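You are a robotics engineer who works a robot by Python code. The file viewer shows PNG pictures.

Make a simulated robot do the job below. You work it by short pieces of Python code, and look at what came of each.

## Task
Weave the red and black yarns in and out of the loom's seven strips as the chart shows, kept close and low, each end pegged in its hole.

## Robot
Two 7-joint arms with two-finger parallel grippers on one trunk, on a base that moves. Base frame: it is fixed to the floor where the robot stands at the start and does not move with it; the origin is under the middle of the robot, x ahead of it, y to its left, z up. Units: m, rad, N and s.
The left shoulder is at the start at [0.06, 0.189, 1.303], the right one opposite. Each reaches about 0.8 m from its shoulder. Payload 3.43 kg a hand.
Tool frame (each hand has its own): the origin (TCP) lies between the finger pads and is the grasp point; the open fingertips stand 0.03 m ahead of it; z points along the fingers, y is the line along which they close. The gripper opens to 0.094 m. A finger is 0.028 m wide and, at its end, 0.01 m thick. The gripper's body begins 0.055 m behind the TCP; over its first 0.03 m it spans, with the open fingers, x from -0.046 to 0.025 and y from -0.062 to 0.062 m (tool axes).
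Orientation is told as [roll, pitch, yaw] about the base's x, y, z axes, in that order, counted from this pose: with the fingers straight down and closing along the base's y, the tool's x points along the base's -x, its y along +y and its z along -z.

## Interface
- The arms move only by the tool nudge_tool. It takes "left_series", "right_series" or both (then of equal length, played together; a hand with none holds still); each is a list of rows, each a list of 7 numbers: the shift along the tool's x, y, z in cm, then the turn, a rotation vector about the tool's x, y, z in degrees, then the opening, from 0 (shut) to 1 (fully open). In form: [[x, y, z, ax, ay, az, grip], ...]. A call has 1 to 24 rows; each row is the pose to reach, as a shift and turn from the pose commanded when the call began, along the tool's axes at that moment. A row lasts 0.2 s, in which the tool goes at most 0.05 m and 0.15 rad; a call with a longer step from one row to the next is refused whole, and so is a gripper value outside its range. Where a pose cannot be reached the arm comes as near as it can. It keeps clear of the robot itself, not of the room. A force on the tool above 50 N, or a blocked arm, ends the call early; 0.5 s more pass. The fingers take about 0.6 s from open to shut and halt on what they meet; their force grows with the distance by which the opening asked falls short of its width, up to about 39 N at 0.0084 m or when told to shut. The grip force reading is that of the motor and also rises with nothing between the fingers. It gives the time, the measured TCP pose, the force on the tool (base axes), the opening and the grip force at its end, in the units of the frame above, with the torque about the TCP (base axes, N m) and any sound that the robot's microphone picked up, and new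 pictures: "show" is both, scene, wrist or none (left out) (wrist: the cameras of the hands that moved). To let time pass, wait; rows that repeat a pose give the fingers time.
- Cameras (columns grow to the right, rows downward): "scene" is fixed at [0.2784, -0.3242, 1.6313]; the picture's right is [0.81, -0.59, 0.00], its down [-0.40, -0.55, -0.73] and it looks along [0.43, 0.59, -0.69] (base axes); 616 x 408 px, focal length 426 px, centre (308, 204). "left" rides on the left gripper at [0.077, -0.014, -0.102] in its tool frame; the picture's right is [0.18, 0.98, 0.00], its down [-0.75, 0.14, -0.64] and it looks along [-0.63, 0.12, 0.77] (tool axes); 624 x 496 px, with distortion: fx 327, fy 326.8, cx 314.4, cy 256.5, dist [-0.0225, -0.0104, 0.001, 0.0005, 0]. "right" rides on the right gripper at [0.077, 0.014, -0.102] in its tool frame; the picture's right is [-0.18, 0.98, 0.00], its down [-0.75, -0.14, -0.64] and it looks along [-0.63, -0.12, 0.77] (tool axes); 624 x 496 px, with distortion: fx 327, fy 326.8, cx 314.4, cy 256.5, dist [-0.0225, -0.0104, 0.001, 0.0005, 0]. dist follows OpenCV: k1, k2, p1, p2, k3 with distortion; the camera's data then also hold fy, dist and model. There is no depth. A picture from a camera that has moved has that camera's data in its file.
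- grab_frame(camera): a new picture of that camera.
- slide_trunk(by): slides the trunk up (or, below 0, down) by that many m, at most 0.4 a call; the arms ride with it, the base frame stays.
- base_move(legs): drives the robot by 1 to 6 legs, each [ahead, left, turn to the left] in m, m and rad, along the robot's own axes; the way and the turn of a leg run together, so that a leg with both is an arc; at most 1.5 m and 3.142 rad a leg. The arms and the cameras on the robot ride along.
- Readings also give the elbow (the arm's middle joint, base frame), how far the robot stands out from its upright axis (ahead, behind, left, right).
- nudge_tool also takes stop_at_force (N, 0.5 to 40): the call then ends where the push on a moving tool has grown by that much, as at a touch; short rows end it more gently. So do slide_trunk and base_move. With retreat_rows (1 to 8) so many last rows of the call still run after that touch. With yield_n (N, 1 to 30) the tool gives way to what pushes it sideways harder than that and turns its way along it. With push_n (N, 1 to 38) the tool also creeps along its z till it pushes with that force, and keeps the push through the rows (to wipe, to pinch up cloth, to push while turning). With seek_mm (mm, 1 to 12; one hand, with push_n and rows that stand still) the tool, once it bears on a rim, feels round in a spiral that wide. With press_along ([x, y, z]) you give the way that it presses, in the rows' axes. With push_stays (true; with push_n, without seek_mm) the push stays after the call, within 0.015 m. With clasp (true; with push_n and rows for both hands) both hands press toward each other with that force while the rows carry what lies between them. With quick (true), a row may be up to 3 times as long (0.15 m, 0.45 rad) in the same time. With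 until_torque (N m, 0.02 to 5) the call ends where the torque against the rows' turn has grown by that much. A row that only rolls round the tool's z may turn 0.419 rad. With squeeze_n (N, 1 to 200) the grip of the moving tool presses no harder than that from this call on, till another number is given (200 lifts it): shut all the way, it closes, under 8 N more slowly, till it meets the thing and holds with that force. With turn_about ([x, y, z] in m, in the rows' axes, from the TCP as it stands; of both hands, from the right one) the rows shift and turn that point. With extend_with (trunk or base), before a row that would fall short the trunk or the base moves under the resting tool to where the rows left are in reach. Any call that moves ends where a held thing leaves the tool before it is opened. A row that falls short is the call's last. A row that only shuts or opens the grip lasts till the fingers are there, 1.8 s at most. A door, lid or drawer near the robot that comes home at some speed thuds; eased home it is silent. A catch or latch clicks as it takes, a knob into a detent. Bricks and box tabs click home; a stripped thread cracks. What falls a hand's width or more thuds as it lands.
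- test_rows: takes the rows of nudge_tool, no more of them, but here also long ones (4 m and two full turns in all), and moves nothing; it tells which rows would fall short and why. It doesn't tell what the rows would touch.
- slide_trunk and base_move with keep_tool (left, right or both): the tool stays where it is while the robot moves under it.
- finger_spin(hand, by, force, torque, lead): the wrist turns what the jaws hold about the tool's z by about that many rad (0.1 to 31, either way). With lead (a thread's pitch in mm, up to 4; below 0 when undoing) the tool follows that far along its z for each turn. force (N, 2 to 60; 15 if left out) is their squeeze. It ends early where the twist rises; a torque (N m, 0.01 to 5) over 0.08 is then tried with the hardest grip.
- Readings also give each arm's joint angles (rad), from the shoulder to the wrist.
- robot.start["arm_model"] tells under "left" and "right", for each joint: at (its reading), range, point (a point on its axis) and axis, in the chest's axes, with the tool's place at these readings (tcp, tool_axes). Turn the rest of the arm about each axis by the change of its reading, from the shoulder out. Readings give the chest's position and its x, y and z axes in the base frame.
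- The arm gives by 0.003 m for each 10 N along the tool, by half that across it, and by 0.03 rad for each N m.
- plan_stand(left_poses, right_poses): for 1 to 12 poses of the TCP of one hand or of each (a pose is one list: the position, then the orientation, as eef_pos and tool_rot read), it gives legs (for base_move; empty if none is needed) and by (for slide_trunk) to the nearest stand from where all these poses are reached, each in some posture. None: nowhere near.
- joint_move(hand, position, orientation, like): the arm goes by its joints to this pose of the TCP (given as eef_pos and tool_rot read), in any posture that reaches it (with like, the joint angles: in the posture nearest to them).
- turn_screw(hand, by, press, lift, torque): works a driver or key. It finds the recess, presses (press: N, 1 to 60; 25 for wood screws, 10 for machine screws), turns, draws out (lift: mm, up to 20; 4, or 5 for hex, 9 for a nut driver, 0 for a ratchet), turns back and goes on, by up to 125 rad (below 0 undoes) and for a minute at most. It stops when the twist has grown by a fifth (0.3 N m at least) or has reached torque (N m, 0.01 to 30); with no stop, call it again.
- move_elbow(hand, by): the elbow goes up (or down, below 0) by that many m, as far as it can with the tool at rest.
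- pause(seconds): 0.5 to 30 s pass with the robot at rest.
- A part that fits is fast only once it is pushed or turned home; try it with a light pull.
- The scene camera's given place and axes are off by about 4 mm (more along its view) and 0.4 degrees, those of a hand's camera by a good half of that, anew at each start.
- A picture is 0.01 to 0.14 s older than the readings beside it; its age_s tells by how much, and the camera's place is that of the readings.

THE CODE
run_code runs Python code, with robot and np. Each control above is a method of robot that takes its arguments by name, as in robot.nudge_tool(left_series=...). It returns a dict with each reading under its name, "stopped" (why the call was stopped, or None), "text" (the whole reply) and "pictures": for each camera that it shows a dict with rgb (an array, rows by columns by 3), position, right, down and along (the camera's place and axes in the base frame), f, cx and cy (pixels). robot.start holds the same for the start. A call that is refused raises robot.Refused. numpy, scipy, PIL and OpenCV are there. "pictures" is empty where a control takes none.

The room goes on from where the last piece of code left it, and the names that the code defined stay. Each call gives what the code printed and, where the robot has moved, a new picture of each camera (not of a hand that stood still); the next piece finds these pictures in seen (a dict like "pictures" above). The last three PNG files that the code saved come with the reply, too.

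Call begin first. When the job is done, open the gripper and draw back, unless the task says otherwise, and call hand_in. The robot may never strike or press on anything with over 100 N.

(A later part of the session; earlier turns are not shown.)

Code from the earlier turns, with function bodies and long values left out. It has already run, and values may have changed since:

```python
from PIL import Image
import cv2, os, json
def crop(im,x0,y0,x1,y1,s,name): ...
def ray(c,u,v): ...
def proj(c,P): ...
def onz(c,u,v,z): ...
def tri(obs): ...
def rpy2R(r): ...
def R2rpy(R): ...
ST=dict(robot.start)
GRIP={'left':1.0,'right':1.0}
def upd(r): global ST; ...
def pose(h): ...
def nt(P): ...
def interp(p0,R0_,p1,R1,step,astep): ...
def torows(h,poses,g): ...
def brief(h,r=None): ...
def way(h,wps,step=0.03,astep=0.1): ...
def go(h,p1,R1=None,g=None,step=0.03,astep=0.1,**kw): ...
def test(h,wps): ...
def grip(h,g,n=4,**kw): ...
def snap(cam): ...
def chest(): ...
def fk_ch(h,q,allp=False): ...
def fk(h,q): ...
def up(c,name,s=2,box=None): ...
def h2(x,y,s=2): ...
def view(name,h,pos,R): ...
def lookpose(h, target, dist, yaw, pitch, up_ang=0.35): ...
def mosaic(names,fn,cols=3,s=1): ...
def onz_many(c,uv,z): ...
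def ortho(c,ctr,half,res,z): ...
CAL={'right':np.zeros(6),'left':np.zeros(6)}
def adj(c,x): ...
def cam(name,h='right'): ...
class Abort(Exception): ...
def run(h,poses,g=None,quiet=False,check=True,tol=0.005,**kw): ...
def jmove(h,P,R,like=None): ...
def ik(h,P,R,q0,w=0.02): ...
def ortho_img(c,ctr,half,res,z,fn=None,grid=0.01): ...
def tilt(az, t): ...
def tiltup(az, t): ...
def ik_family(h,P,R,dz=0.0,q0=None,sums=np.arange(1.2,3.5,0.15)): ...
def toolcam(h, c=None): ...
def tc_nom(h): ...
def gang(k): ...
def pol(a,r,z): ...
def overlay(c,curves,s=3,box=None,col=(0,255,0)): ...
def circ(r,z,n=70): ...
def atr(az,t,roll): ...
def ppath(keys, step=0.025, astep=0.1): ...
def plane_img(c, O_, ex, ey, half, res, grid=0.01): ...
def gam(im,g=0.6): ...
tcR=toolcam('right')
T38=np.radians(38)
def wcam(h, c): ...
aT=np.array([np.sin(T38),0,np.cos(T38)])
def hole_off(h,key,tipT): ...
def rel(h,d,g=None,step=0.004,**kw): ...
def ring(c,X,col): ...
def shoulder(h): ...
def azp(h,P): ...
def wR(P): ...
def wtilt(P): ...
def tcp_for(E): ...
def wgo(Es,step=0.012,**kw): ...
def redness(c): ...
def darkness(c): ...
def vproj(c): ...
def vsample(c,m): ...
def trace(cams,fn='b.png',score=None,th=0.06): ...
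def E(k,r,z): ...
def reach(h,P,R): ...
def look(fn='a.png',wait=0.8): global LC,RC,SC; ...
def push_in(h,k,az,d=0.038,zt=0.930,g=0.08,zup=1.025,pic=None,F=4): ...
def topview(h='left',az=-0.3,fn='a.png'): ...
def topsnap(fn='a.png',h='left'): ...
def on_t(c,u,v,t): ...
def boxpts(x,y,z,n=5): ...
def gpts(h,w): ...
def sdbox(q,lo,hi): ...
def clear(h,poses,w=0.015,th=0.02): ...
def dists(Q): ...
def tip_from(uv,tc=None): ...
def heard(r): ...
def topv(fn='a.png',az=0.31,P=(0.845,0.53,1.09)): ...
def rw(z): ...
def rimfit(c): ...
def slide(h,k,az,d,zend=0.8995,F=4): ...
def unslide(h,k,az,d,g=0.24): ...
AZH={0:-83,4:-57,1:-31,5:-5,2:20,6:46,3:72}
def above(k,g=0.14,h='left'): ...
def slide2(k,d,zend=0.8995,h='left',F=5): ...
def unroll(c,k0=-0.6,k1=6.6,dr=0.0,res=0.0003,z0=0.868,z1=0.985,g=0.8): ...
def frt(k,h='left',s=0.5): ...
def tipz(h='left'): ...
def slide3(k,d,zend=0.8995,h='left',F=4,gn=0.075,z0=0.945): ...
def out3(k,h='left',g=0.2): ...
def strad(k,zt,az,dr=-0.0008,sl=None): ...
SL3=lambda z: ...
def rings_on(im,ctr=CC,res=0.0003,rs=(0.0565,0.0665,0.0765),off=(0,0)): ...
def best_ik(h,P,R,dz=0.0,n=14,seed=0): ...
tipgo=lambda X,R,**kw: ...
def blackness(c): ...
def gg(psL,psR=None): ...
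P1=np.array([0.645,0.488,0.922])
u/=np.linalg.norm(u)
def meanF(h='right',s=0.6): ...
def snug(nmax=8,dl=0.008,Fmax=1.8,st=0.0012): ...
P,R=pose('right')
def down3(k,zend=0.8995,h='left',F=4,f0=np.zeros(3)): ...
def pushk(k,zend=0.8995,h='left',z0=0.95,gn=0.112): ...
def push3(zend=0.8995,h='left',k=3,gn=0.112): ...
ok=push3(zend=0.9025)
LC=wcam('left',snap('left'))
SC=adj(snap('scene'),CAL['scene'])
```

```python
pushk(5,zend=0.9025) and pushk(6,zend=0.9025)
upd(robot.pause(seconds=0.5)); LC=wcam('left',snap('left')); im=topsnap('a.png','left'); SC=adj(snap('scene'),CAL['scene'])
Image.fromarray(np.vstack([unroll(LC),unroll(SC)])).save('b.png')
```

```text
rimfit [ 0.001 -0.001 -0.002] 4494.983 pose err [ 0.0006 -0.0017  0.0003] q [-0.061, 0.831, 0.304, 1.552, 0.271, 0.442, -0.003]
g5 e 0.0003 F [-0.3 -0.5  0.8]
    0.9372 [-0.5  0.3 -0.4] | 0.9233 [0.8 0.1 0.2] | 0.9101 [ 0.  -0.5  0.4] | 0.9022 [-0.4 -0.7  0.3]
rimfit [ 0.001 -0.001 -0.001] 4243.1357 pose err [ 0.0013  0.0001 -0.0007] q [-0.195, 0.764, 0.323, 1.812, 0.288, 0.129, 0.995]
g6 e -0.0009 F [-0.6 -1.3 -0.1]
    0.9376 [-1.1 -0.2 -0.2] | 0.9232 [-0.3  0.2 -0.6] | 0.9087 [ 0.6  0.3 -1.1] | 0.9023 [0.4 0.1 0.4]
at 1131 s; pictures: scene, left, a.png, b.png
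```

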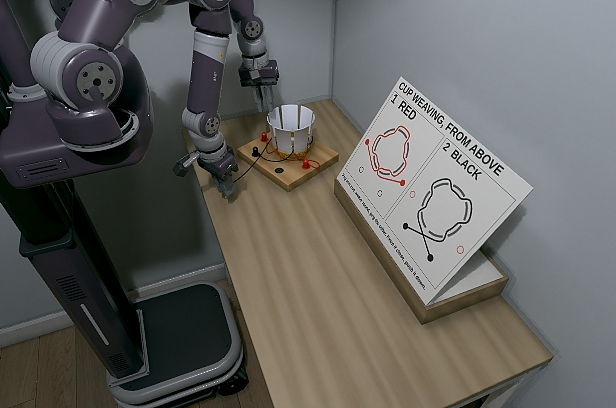

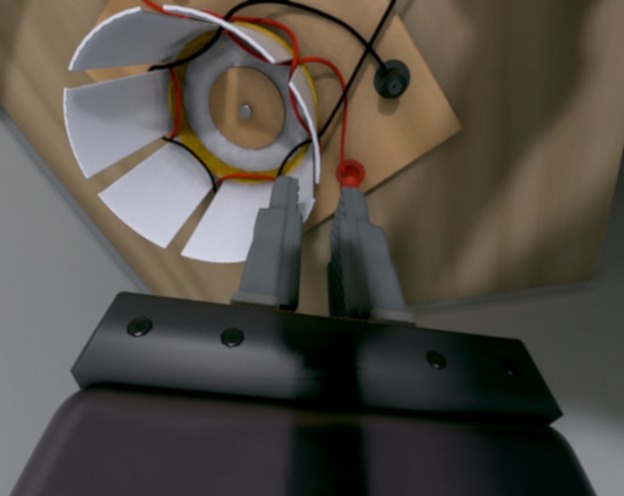

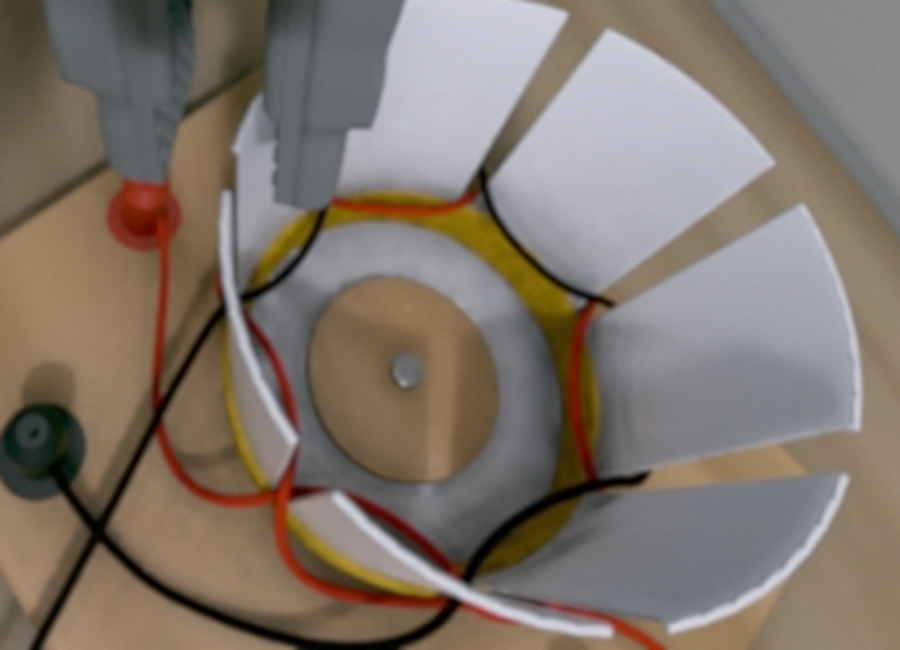

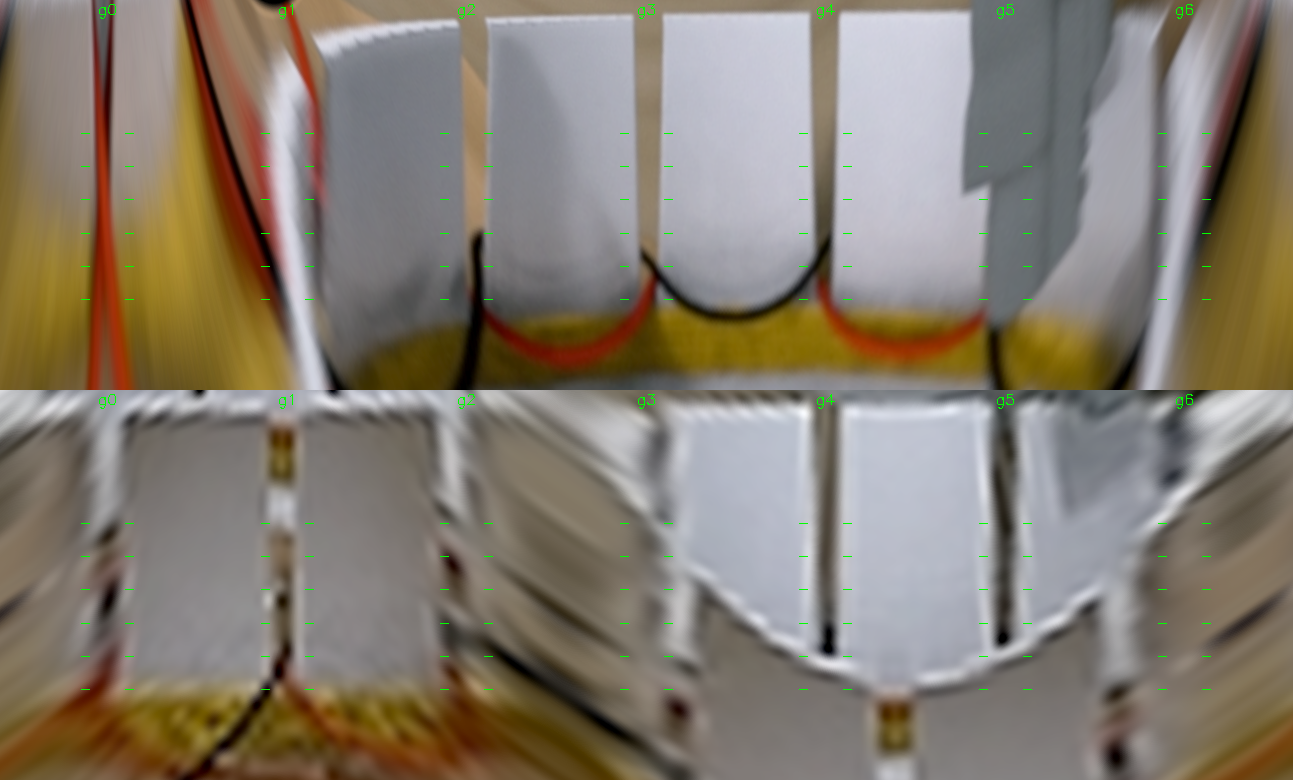

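```python
go('left',[0.83,0.53,1.045],tilt(0.1,0),quiet=True,step=0.02)
pushk(1,zend=0.9015) and pushk(2,zend=0.901)
upd(robot.pause(seconds=0.5)); LC=wcam('left',snap('left')); im=topsnap('a.png','left'); SC=adj(snap('scene'),CAL['scene'])
Image.fromarray(np.vstack([unroll(LC),unroll(SC)])).save('b.png')
```

```text
rimfit [0.0005 0.0005 0.001 ] 2941.4824 pose err [0.0003 0.0003 0.0034] q [-0.464, 1.007, 0.141, 1.44, -0.218, 0.585, 0.384]
g1 e 0.0017 F [-2.  -0.1  0.2]
    0.9378 [-0.9  0.6 -0.5] | 0.9245 [0.1 0.4 0.3] S | 0.9107 [0.7 0.3 0.4] | 0.9011 [ 0.7 -0.6 -1.1]
rimfit [ 0.001   0.0005 -0.002 ] 3433.7295 pose err [ 0.0017 -0.0016  0.    ] q [-0.375, 1.248, 0.033, 1.033, -0.089, 0.932, 1.061]
g2 e -0.0003 F [-1.4 -0.5  0.4]
    0.9496 [-0.2  0.2  0.5] S | 0.9342 [-0.6 -0.3 -0.5] | 0.9205 [-0.1 -0.4 -0.5] | 0.9069 [-0.4  0.5  0.2] | 0.8990 [-0.5 -0.1  0.1]
at 1179 s; pictures: scene, left, a.png, b.png
```

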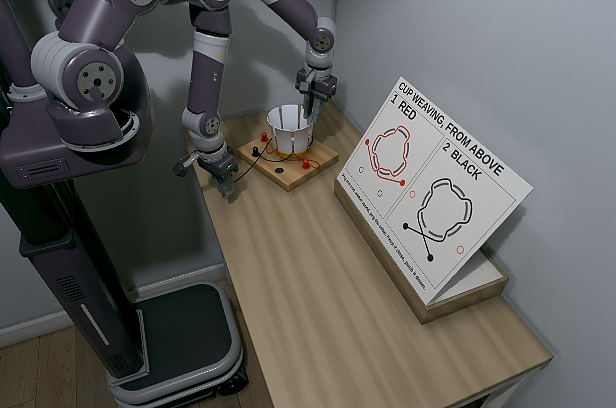

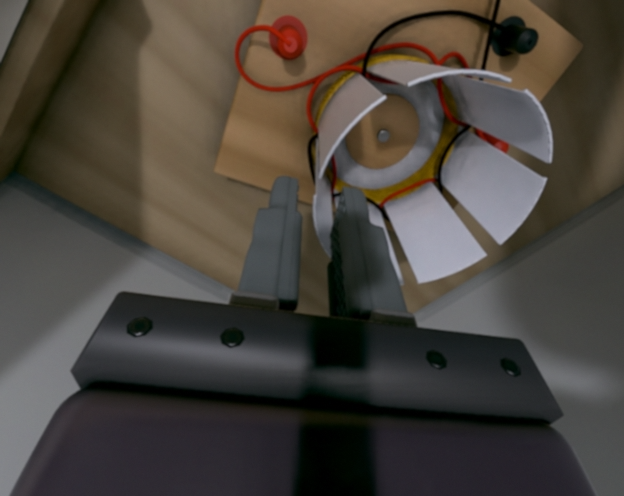

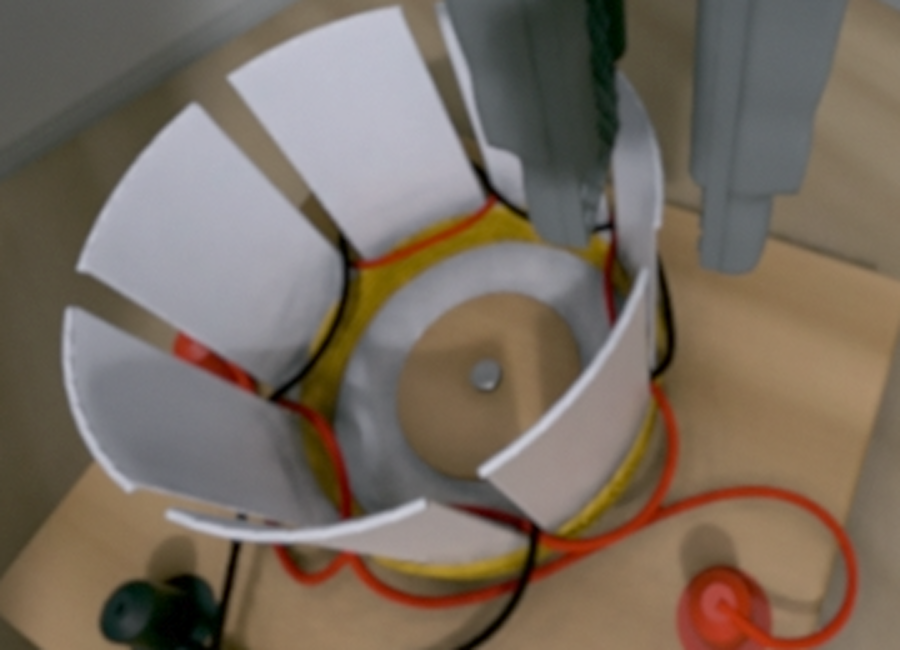

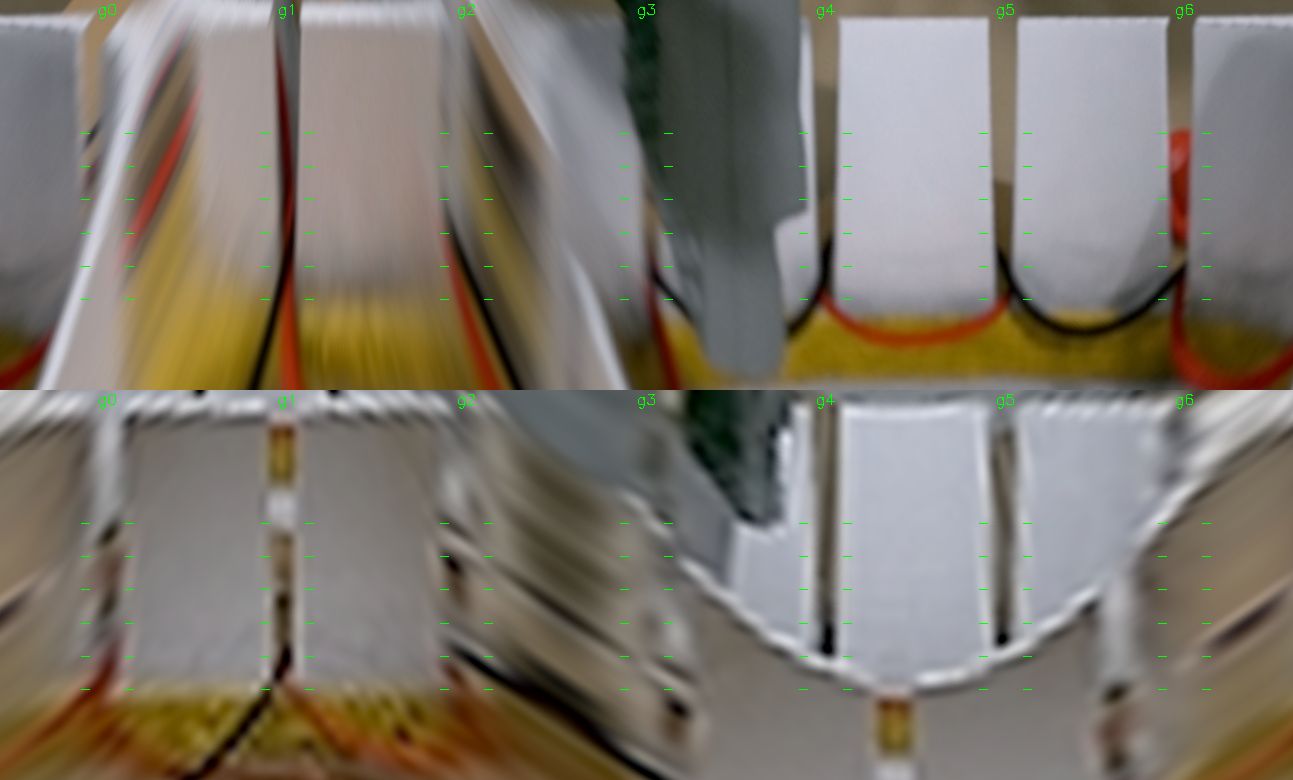

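```python
go('left',[0.86,0.54,1.07],tilt(0.0,0.0),step=0.02,quiet=True)
go('left',[0.855,0.565,1.10],tilt(-0.3,0.0),g=1.0,step=0.02,quiet=True)
P1[2]=0.917; P,R=pose('right'); go('right',[P[0],P[1],P1[2]],R,step=0.003,quiet=True)
F0=meanF(s=1.5); print(F0)
snug(nmax=8,dl=0.005,Fmax=1.6,st=0.001)
im=topsnap('a.png','left'); SC=adj(snap('scene'),CAL['scene']); up(SC,'b.png',6,(205,85,345,205))
```

```text
[0.8 0.3 0.7]
pulled 0.0052 pull -0.9 [-0.5 -0.9 -1.2] 
pulled 0.0092 pull -0.5 [-0.9  0.7 -0.9] 
pulled 0.0155 pull 0.3 [-0.3  1.1 -0.6] 
pulled 0.0213 pull 1.4 [ 1.1  0.9 -0.7] 
pulled 0.0250 pull 2.9 [ 2.7  1.  -0.8]
at 1196 s; pictures: scene, right, left, a.png, b.png
```

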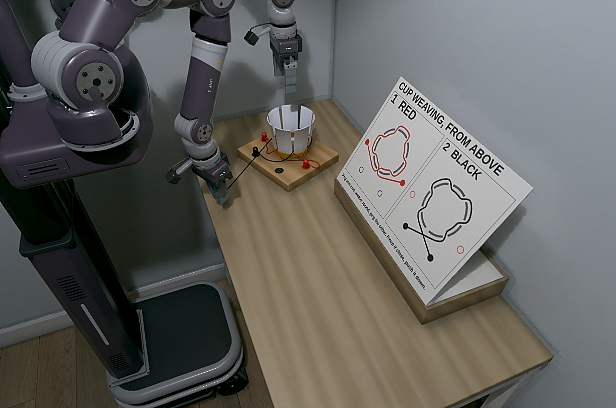

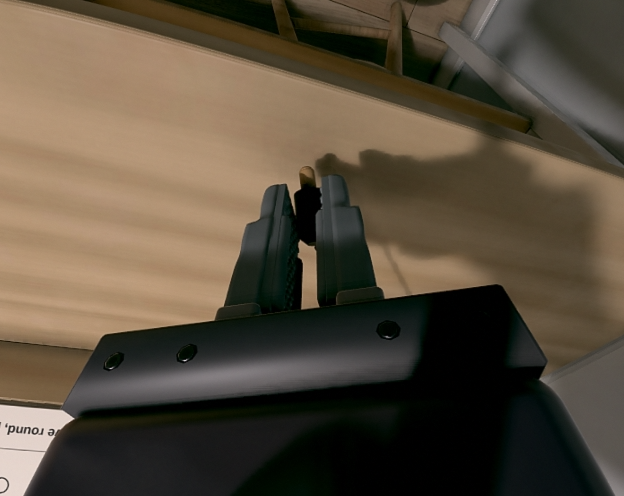

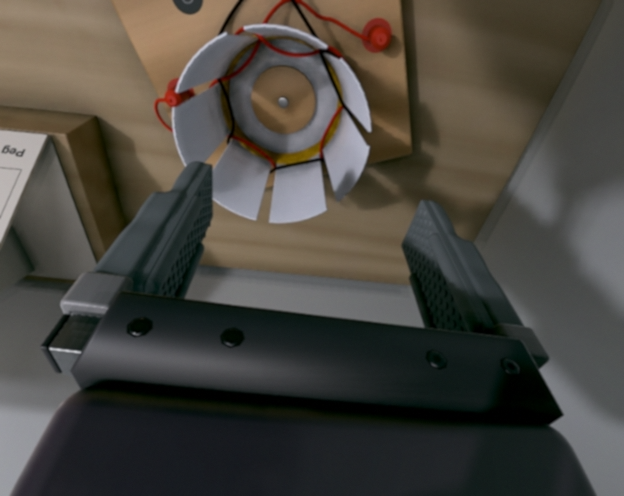

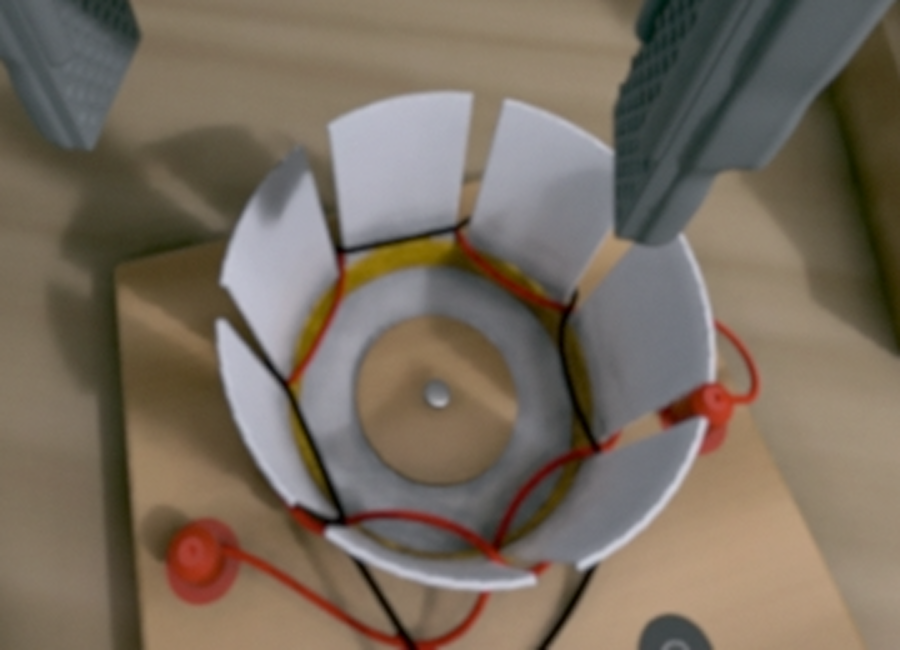

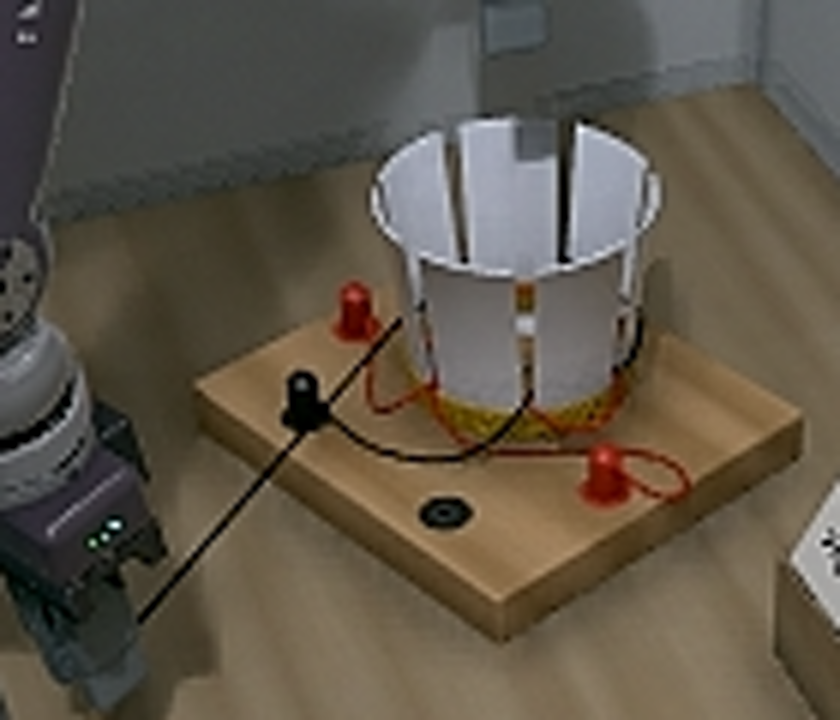

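```python
tipT=np.array([0.0088,-0.0004,0.0508]); exT=tipT-0.043*aT
P,R=pose('right'); ex0=P+R@exT; G6=pol(gang(6),0.0595,0.905); L=np.linalg.norm((ex0-G6)[:2]); a0=np.arctan2(*(ex0-G6)[1::-1])%(2*np.pi); print(L,np.degrees(a0),ex0)
def exit_at(a,slack):
    at=a-np.pi/2
    if at>gang(6)%(2*np.pi): T=pol(at,0.0605,0); arc=0.0605*(at-gang(6)%(2*np.pi))
    else: T=G6; arc=0
    return T[:2]+(L-arc-slack)*np.array([np.cos(a),np.sin(a)])
ps=[]
for i,a in enumerate(np.linspace(a0,np.radians(266),40)):
    e=np.append(exit_at(a,0.006+0.004*min(1,i/10)),0.902); t=0.15+0.3*i/39; Rr=tilt(azp('right',e),t); ps.append((e-Rr@exT,Rr))
print(ps[-1][0]); clear('right',ps,w=0.015,th=0.05)
go('right',ps[0][0],ps[0][1],step=0.002,quiet=True)
r=run('right',ps[1:],stop_at_force=3.0)
upd(robot.pause(seconds=0.5)); im=topsnap('a.png','left'); SC=adj(snap('scene'),CAL['scene']); up(SC,'b.png',6,(215,85,365,225))
```

```text
0.2533879993228413 209.8786617010423 [0.5895 0.4521 0.9029]
[0.7553 0.3439 0.9095]
clearances {('fing', 'table'): (0.0367, 39), ('fing', 'board'): (0.0479, 34)}
right t 1210.7 pos [0.7552, 0.3461, 0.91] rot [0.0, -0.447, -0.141] F [0.1, 0.9, -0.8] w 0.0143 gf 39.1 stop None
   err 0.0023 q [-0.126, 0.958, 0.642, 1.583, 0.005, -0.49, 0.002]
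at 1211 s; pictures: scene, right, a.png, b.png
```

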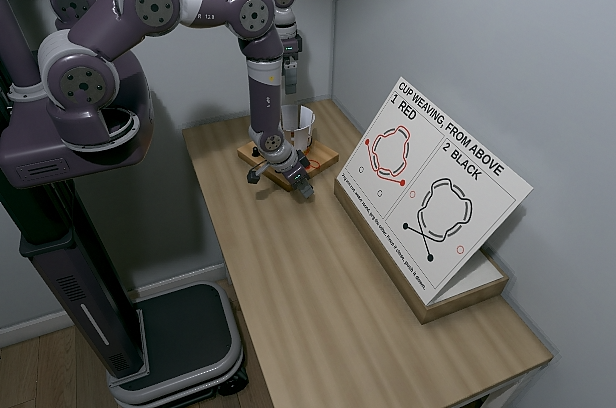

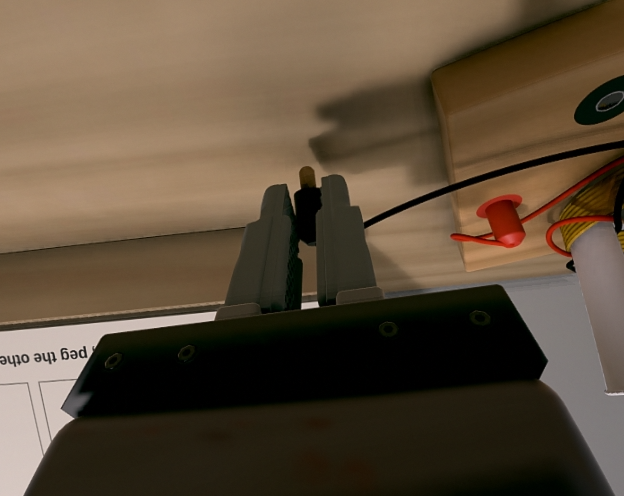

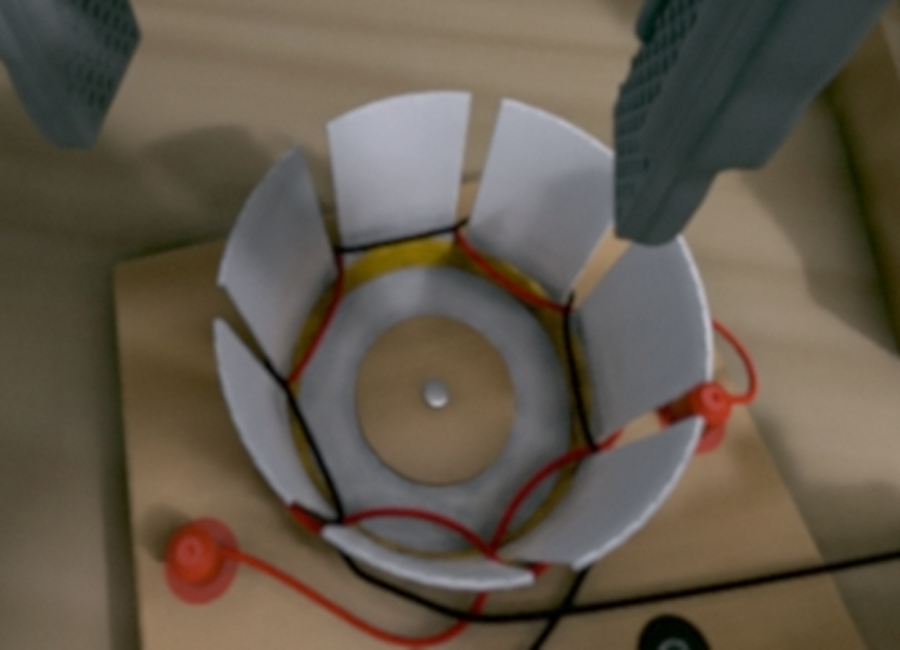

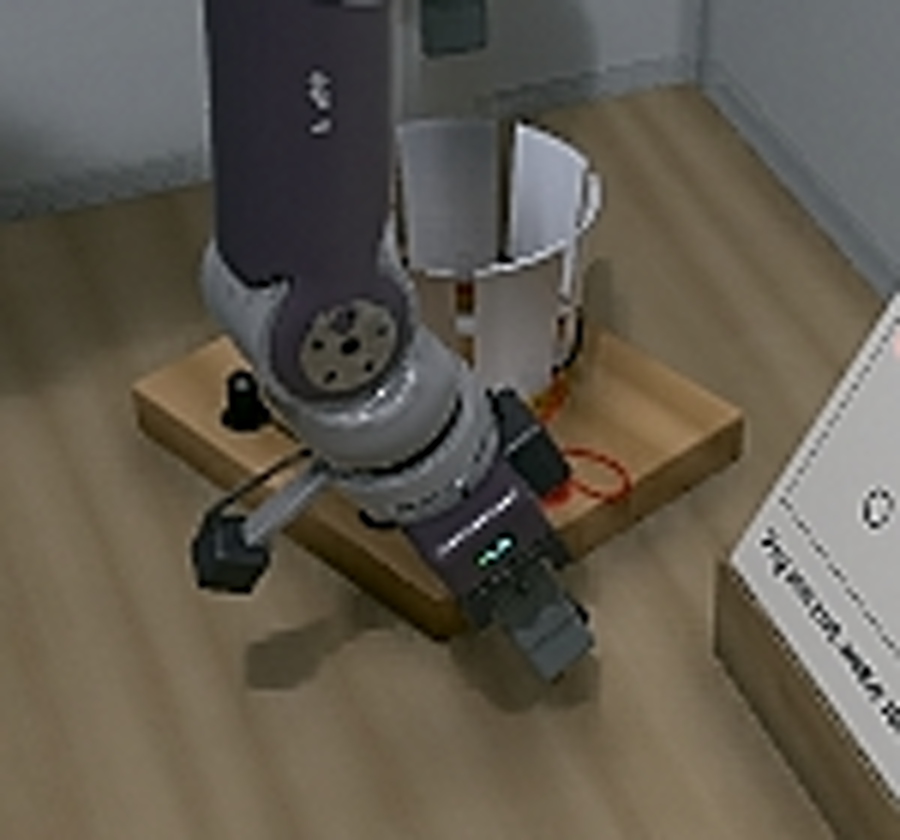

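```python
psL=way('left',[(np.array([0.81,0.53,1.13]),tilt(-0.55,0.0))],0.015,0.06); print(gg(psL)); run('left',psL,quiet=True)
def exgo(keys,step=0.005,**kw):
    P,R=pose('right'); cur=np.array([*(P+R@exT),EXA[0],EXA[1]]); ps=[]
    for k in np.array(keys,float):
        n=int(max(1,np.ceil(np.linalg.norm(k[:3]-cur[:3])/step),np.ceil(np.abs(k[3:]-cur[3:]).sum()/0.05)))
        for i in range(1,n+1):
            q=cur+(k-cur)*i/n; Rr=tilt(q[3],q[4]); ps.append((q[:3]-Rr@exT,Rr))
        cur=k
    clear('right',ps,w=0.015,th=0.025); print('min tip z',min((p+R@tipT)[2] for p,R in ps),'gg',round(gg([pose('left')],ps[::4]),3))
    r=run('right',ps,**kw); EXA[:]=cur[3:]; return r
EXA=np.array([-0.141,0.447])
def ltop(fn='a.png',ctr=(0.79,0.48),half=0.16,z=0.876):
    upd(robot.pause(seconds=0.6)); global LC; LC=wcam('left',snap('left'))
    im=ortho_img(LC,np.array(ctr),half,0.0004,z,grid=0.04); Image.fromarray(gam(im,0.8)).save(fn)
exgo([[0.785,0.358,0.895,-0.12,0.55],[0.76,0.362,0.895,-0.08,0.6],[0.735,0.38,0.90,0.0,T38]])
ltop()
```

```text
0.09984175753337125
clearances {('fing', 'board'): (0.0202, 15)}
min tip z 0.8520859158023296 gg 0.097
right t 1216.4 pos [0.7103, 0.3783, 0.9015] rot [-0.002, -0.666, 0.006] F [-0.3, -0.8, -0.8] w 0.0143 gf 39.4 stop None
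   err 0.0023 q [-0.166, 0.981, 0.84, 1.641, -0.072, -0.984, -0.04]
at 1217 s; pictures: scene, right, left, a.png
```

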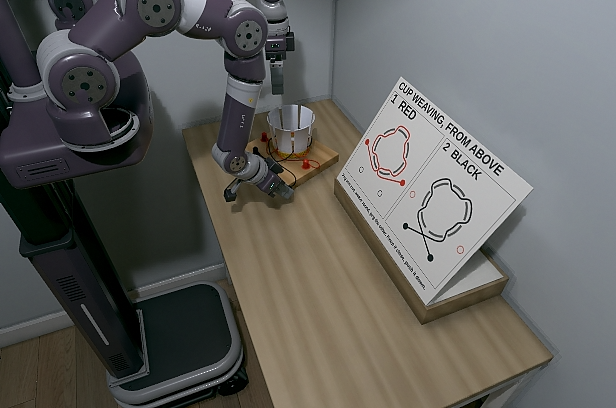

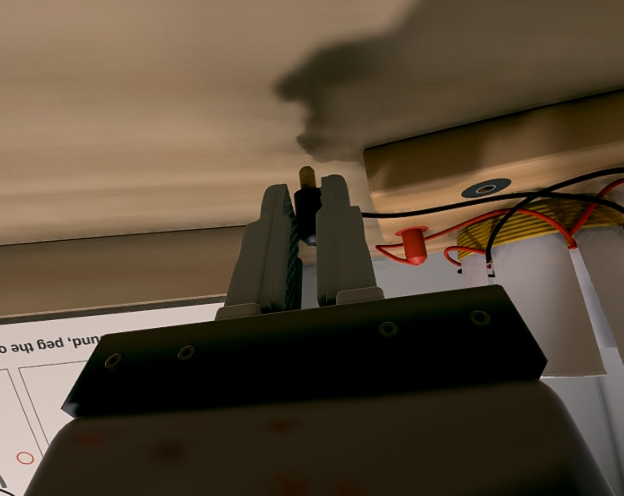

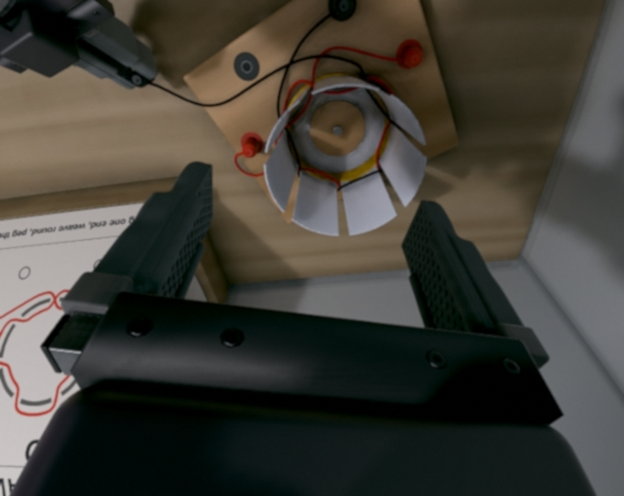

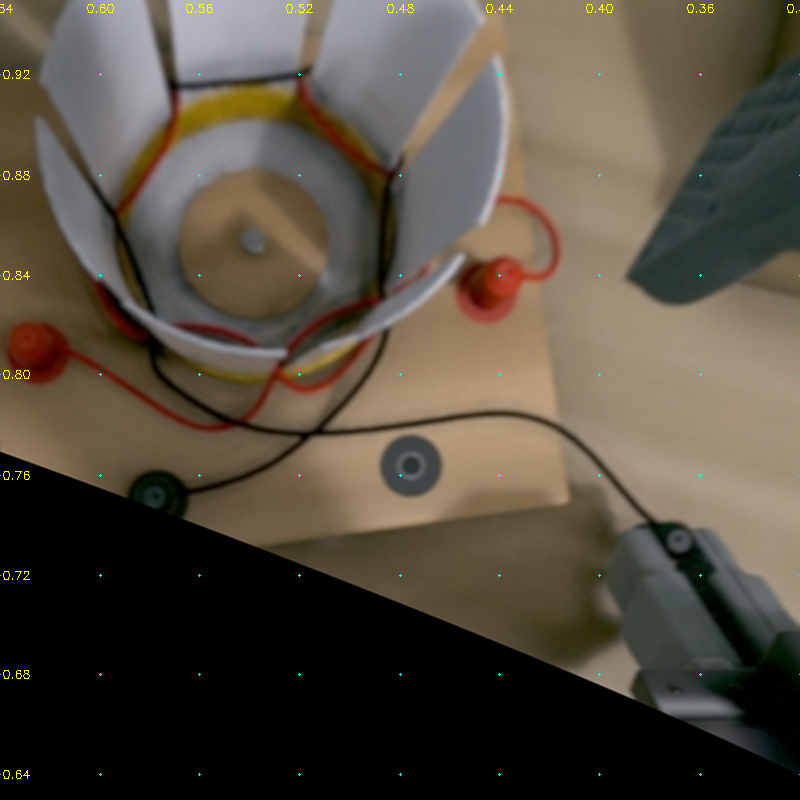

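```python
exgo([[0.722,0.392,0.918,0.05,T38],[0.712,0.42,0.926,0.15,T38],[0.725,0.455,0.926,0.25,T38],[0.75,0.472,0.926,0.3,T38],[0.7645,0.4735,0.926,0.3,T38]])
ltop()
off,c=hole_off('right','bR',tipT); im=cv2.resize(gam(np.asarray(c['rgb'])[60:260,190:430],0.7),None,fx=4,fy=4,interpolation=cv2.INTER_CUBIC); Image.fromarray(im).save('b.png')
```

```text
clearances {('fing', 'board'): (0.0236, 0)}
min tip z 0.8591625794776035 gg 0.078
right t 1223.9 pos [0.7398, 0.4662, 0.9289] rot [0.007, -0.667, 0.293] F [0.1, -0.8, 0.1] w 0.0143 gf 38.5 stop None
   err 0.0015 q [-0.372, 0.899, 0.778, 1.656, -0.155, -0.857, -0.04]
hole [0.765  0.4738 0.8703] r 209 tip [0.7632 0.4731 0.8837] off [ 0.0018  0.0007 -0.0134]
at 1225 s; pictures: scene, right, a.png, b.png
```

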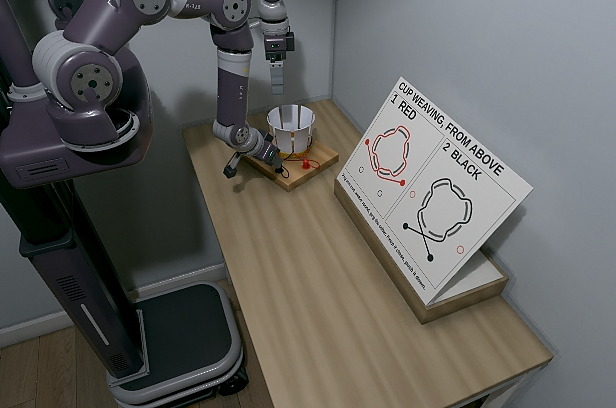

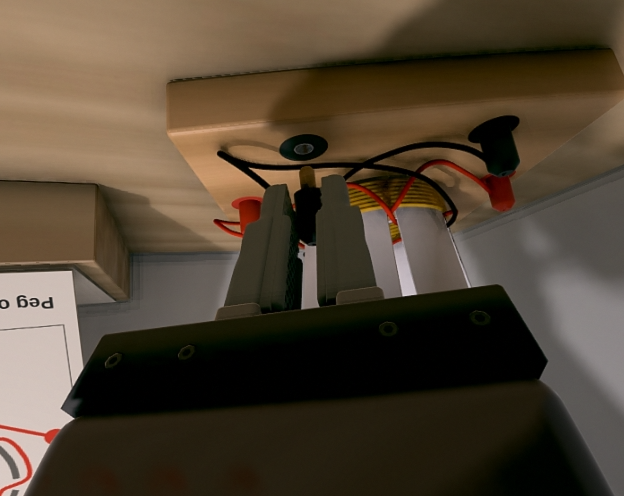

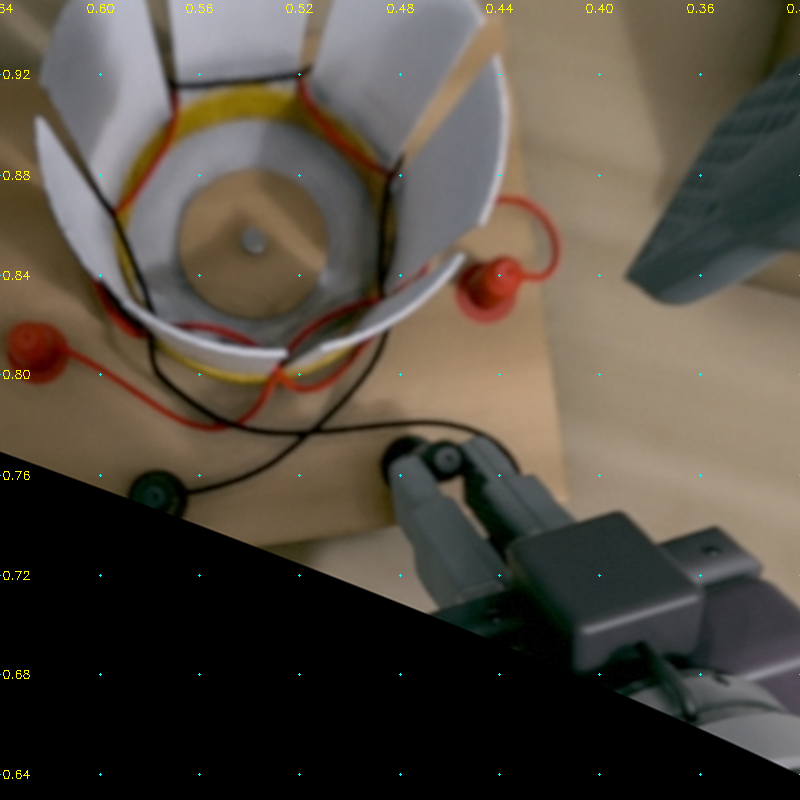

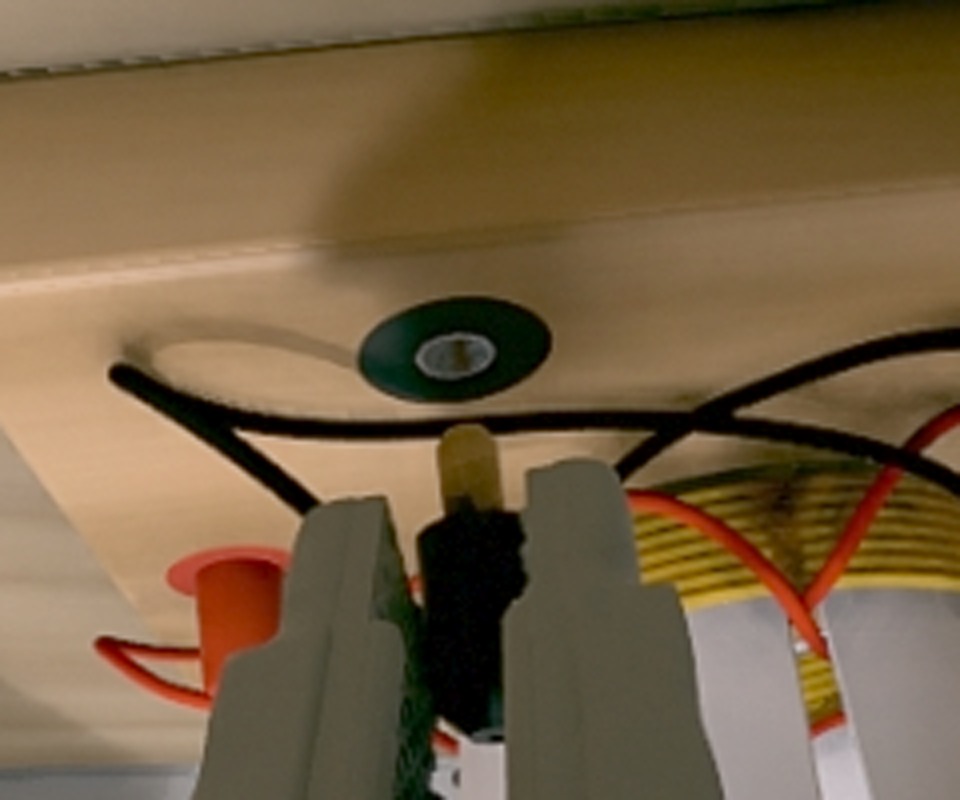

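```python
print(proj(tcR,[tipT-0.0037*aT]),tip_from((306.2,166)))
o,dv=ray(tcR,306.2,174); p0=tipT; A_=np.stack([dv,-aT],1); s_,t_=np.linalg.lstsq(A_,p0-o,rcond=None)[0]; tipT=o+dv*s_+0.0037*aT; print(tipT)
off,c=hole_off('right','bR',tipT)
rel('right',[off[0],off[1],off[2]+0.004],step=0.002,quiet=True); upd(robot.pause(seconds=0.6))
off,c=hole_off('right','bR',tipT); im=cv2.resize(gam(np.asarray(c['rgb'])[100:240,220:400],0.6),None,fx=5,fy=5,interpolation=cv2.INTER_CUBIC); Image.fromarray(im).save('b.png')
```

```text
[[305.9088 176.7047]] [0.0104 0.0001 0.0503]
[ 0.0097 -0.0001  0.052 ]
hole [0.765  0.4737 0.8703] r 257 tip [0.7631 0.4735 0.8823] off [ 0.0019  0.0003 -0.012 ]
hole [0.766  0.4745 0.8703] r 138 tip [0.7645 0.4741 0.8744] off [ 0.0015  0.0004 -0.0041]
at 1227 s; pictures: scene, right, b.png
```

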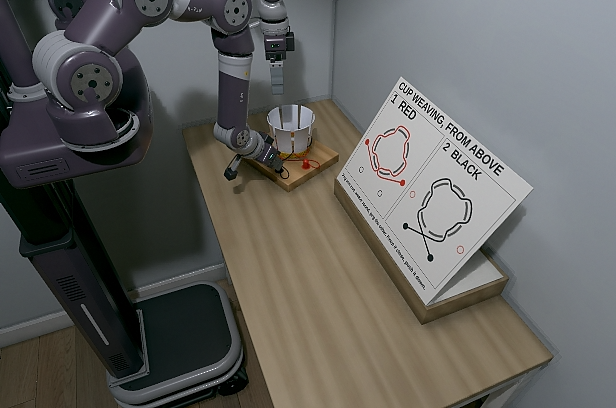

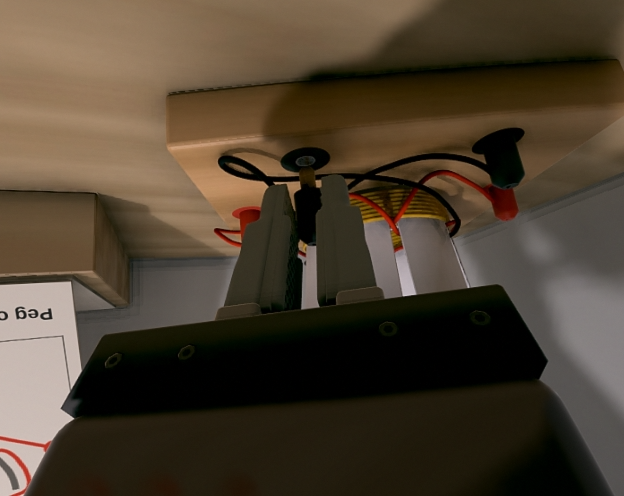

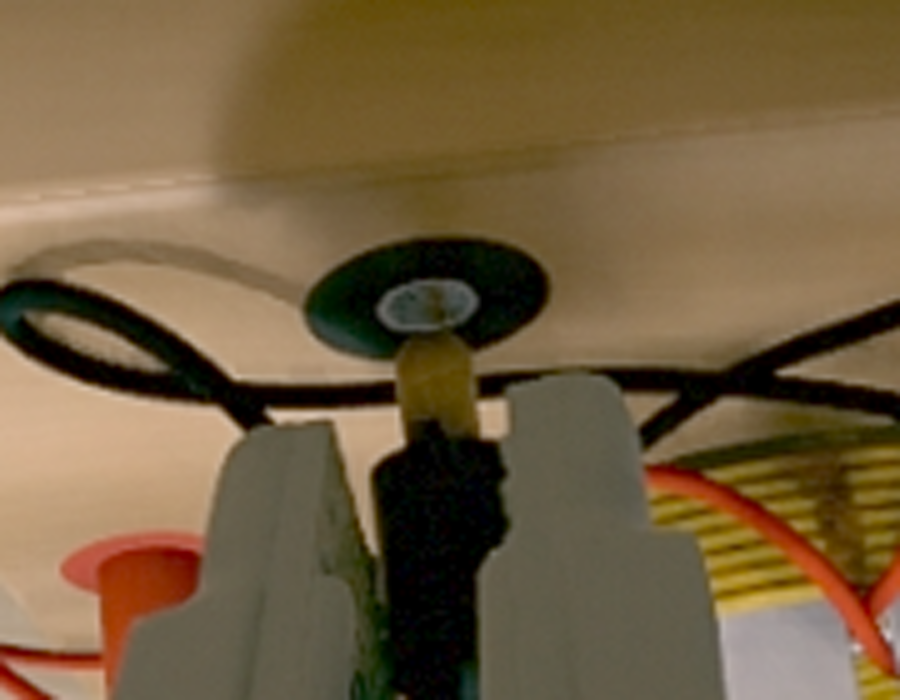

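```python
r=rel('right',[0.0005,-0.0002,-0.006],step=0.0015,stop_at_force=5); print(heard(r))
if not r['stopped']: r=rel('right',[0,0,-0.0095],step=0.0015,stop_at_force=7); print(heard(r))
P,R=pose('right'); print('tip',P+R@tipT)
c=wcam('right',snap('right')); im=cv2.resize(gam(np.asarray(c['rgb'])[110:250,220:400],0.6),None,fx=5,fy=5,interpolation=cv2.INTER_CUBIC); Image.fromarray(im).save('b.png')
```

```text
right t 1228.0 pos [0.7416, 0.4672, 0.9149] rot [0.007, -0.667, 0.293] F [0.2, -0.1, -0.8] w 0.0143 gf 38.7 stop None
   err 0.0008 q [-0.37, 0.951, 0.777, 1.607, -0.155, -0.859, -0.04]
[]
right t 1230.0 pos [0.7422, 0.4666, 0.9081] rot [0.007, -0.67, 0.291] F [-0.6, 0.0, 4.3] w 0.0143 gf 38.7 stop None
   err 0.0028 q [-0.372, 0.981, 0.777, 1.581, -0.152, -0.866, -0.042]
[]
tip [0.7658 0.474  0.8613]
at 1230 s; pictures: scene, right, b.png
```

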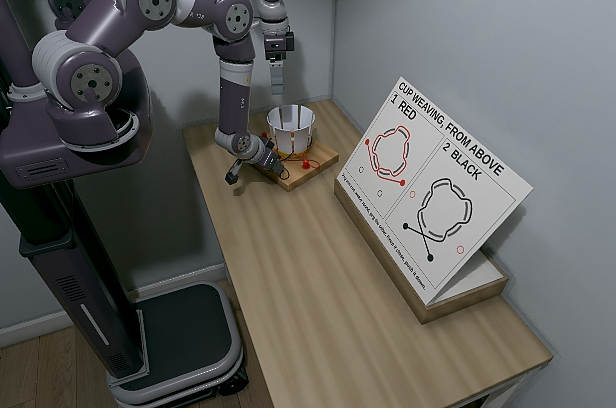

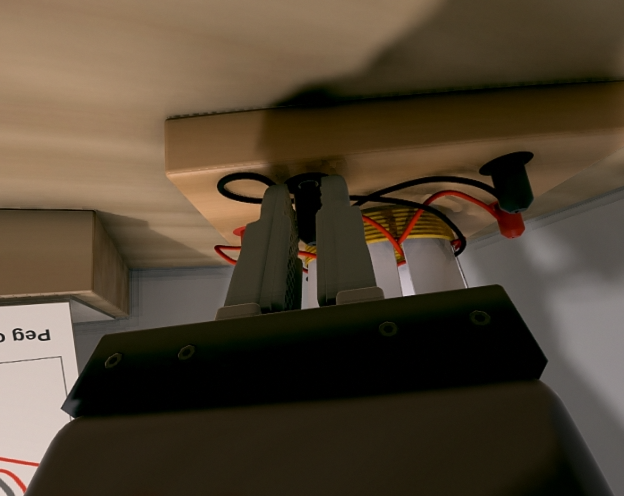

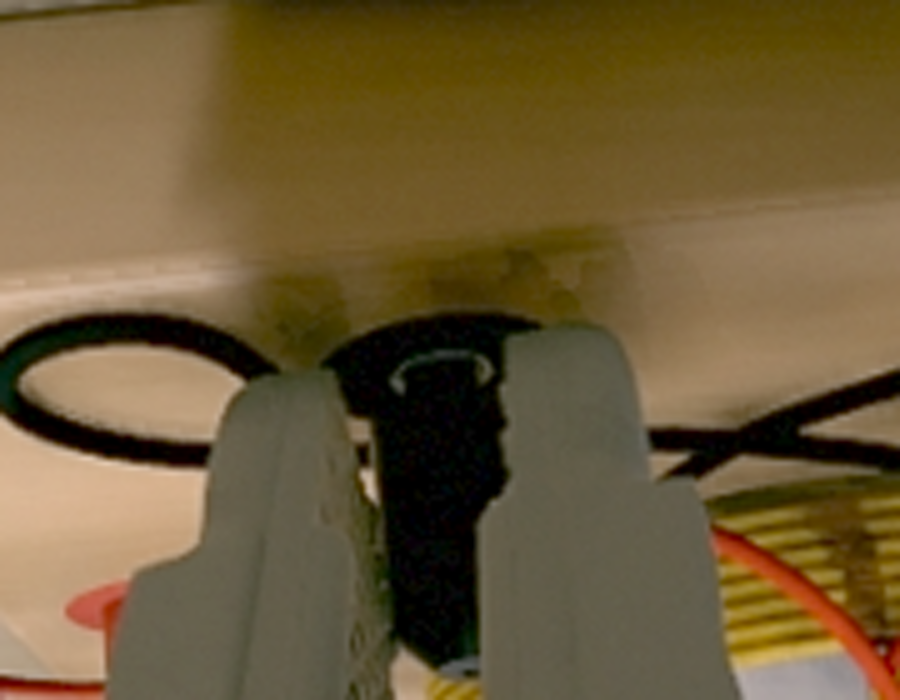

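```python
grip('right',0.26,n=3)
fw=np.array([np.cos(0.3),np.sin(0.3),0])
rel('right',[0,0,0.0095],step=0.004,quiet=True); rel('right',fw*0.009,step=0.003)
upd(robot.pause(seconds=0.5))
c=wcam('right',snap('right')); im=cv2.resize(gam(np.asarray(c['rgb'])[110:260,210:400],0.6),None,fx=5,fy=5,interpolation=cv2.INTER_CUBIC); Image.fromarray(im).save('b.png')
ltop(half=0.10)
```

```text
right t 1231.5 pos [0.7425, 0.4671, 0.9084] rot [0.005, -0.668, 0.293] F [0.2, 0.2, -0.1] w 0.0243 gf 0.0 stop None
right t 1233.3 pos [0.7515, 0.4686, 0.9169] rot [0.005, -0.668, 0.291] F [-0.3, 0.7, -0.5] w 0.0243 gf 0.1 stop None
   err 0.0018 q [-0.377, 0.953, 0.759, 1.592, -0.152, -0.829, -0.033]
at 1234 s; pictures: scene, right, b.png, a.png
```

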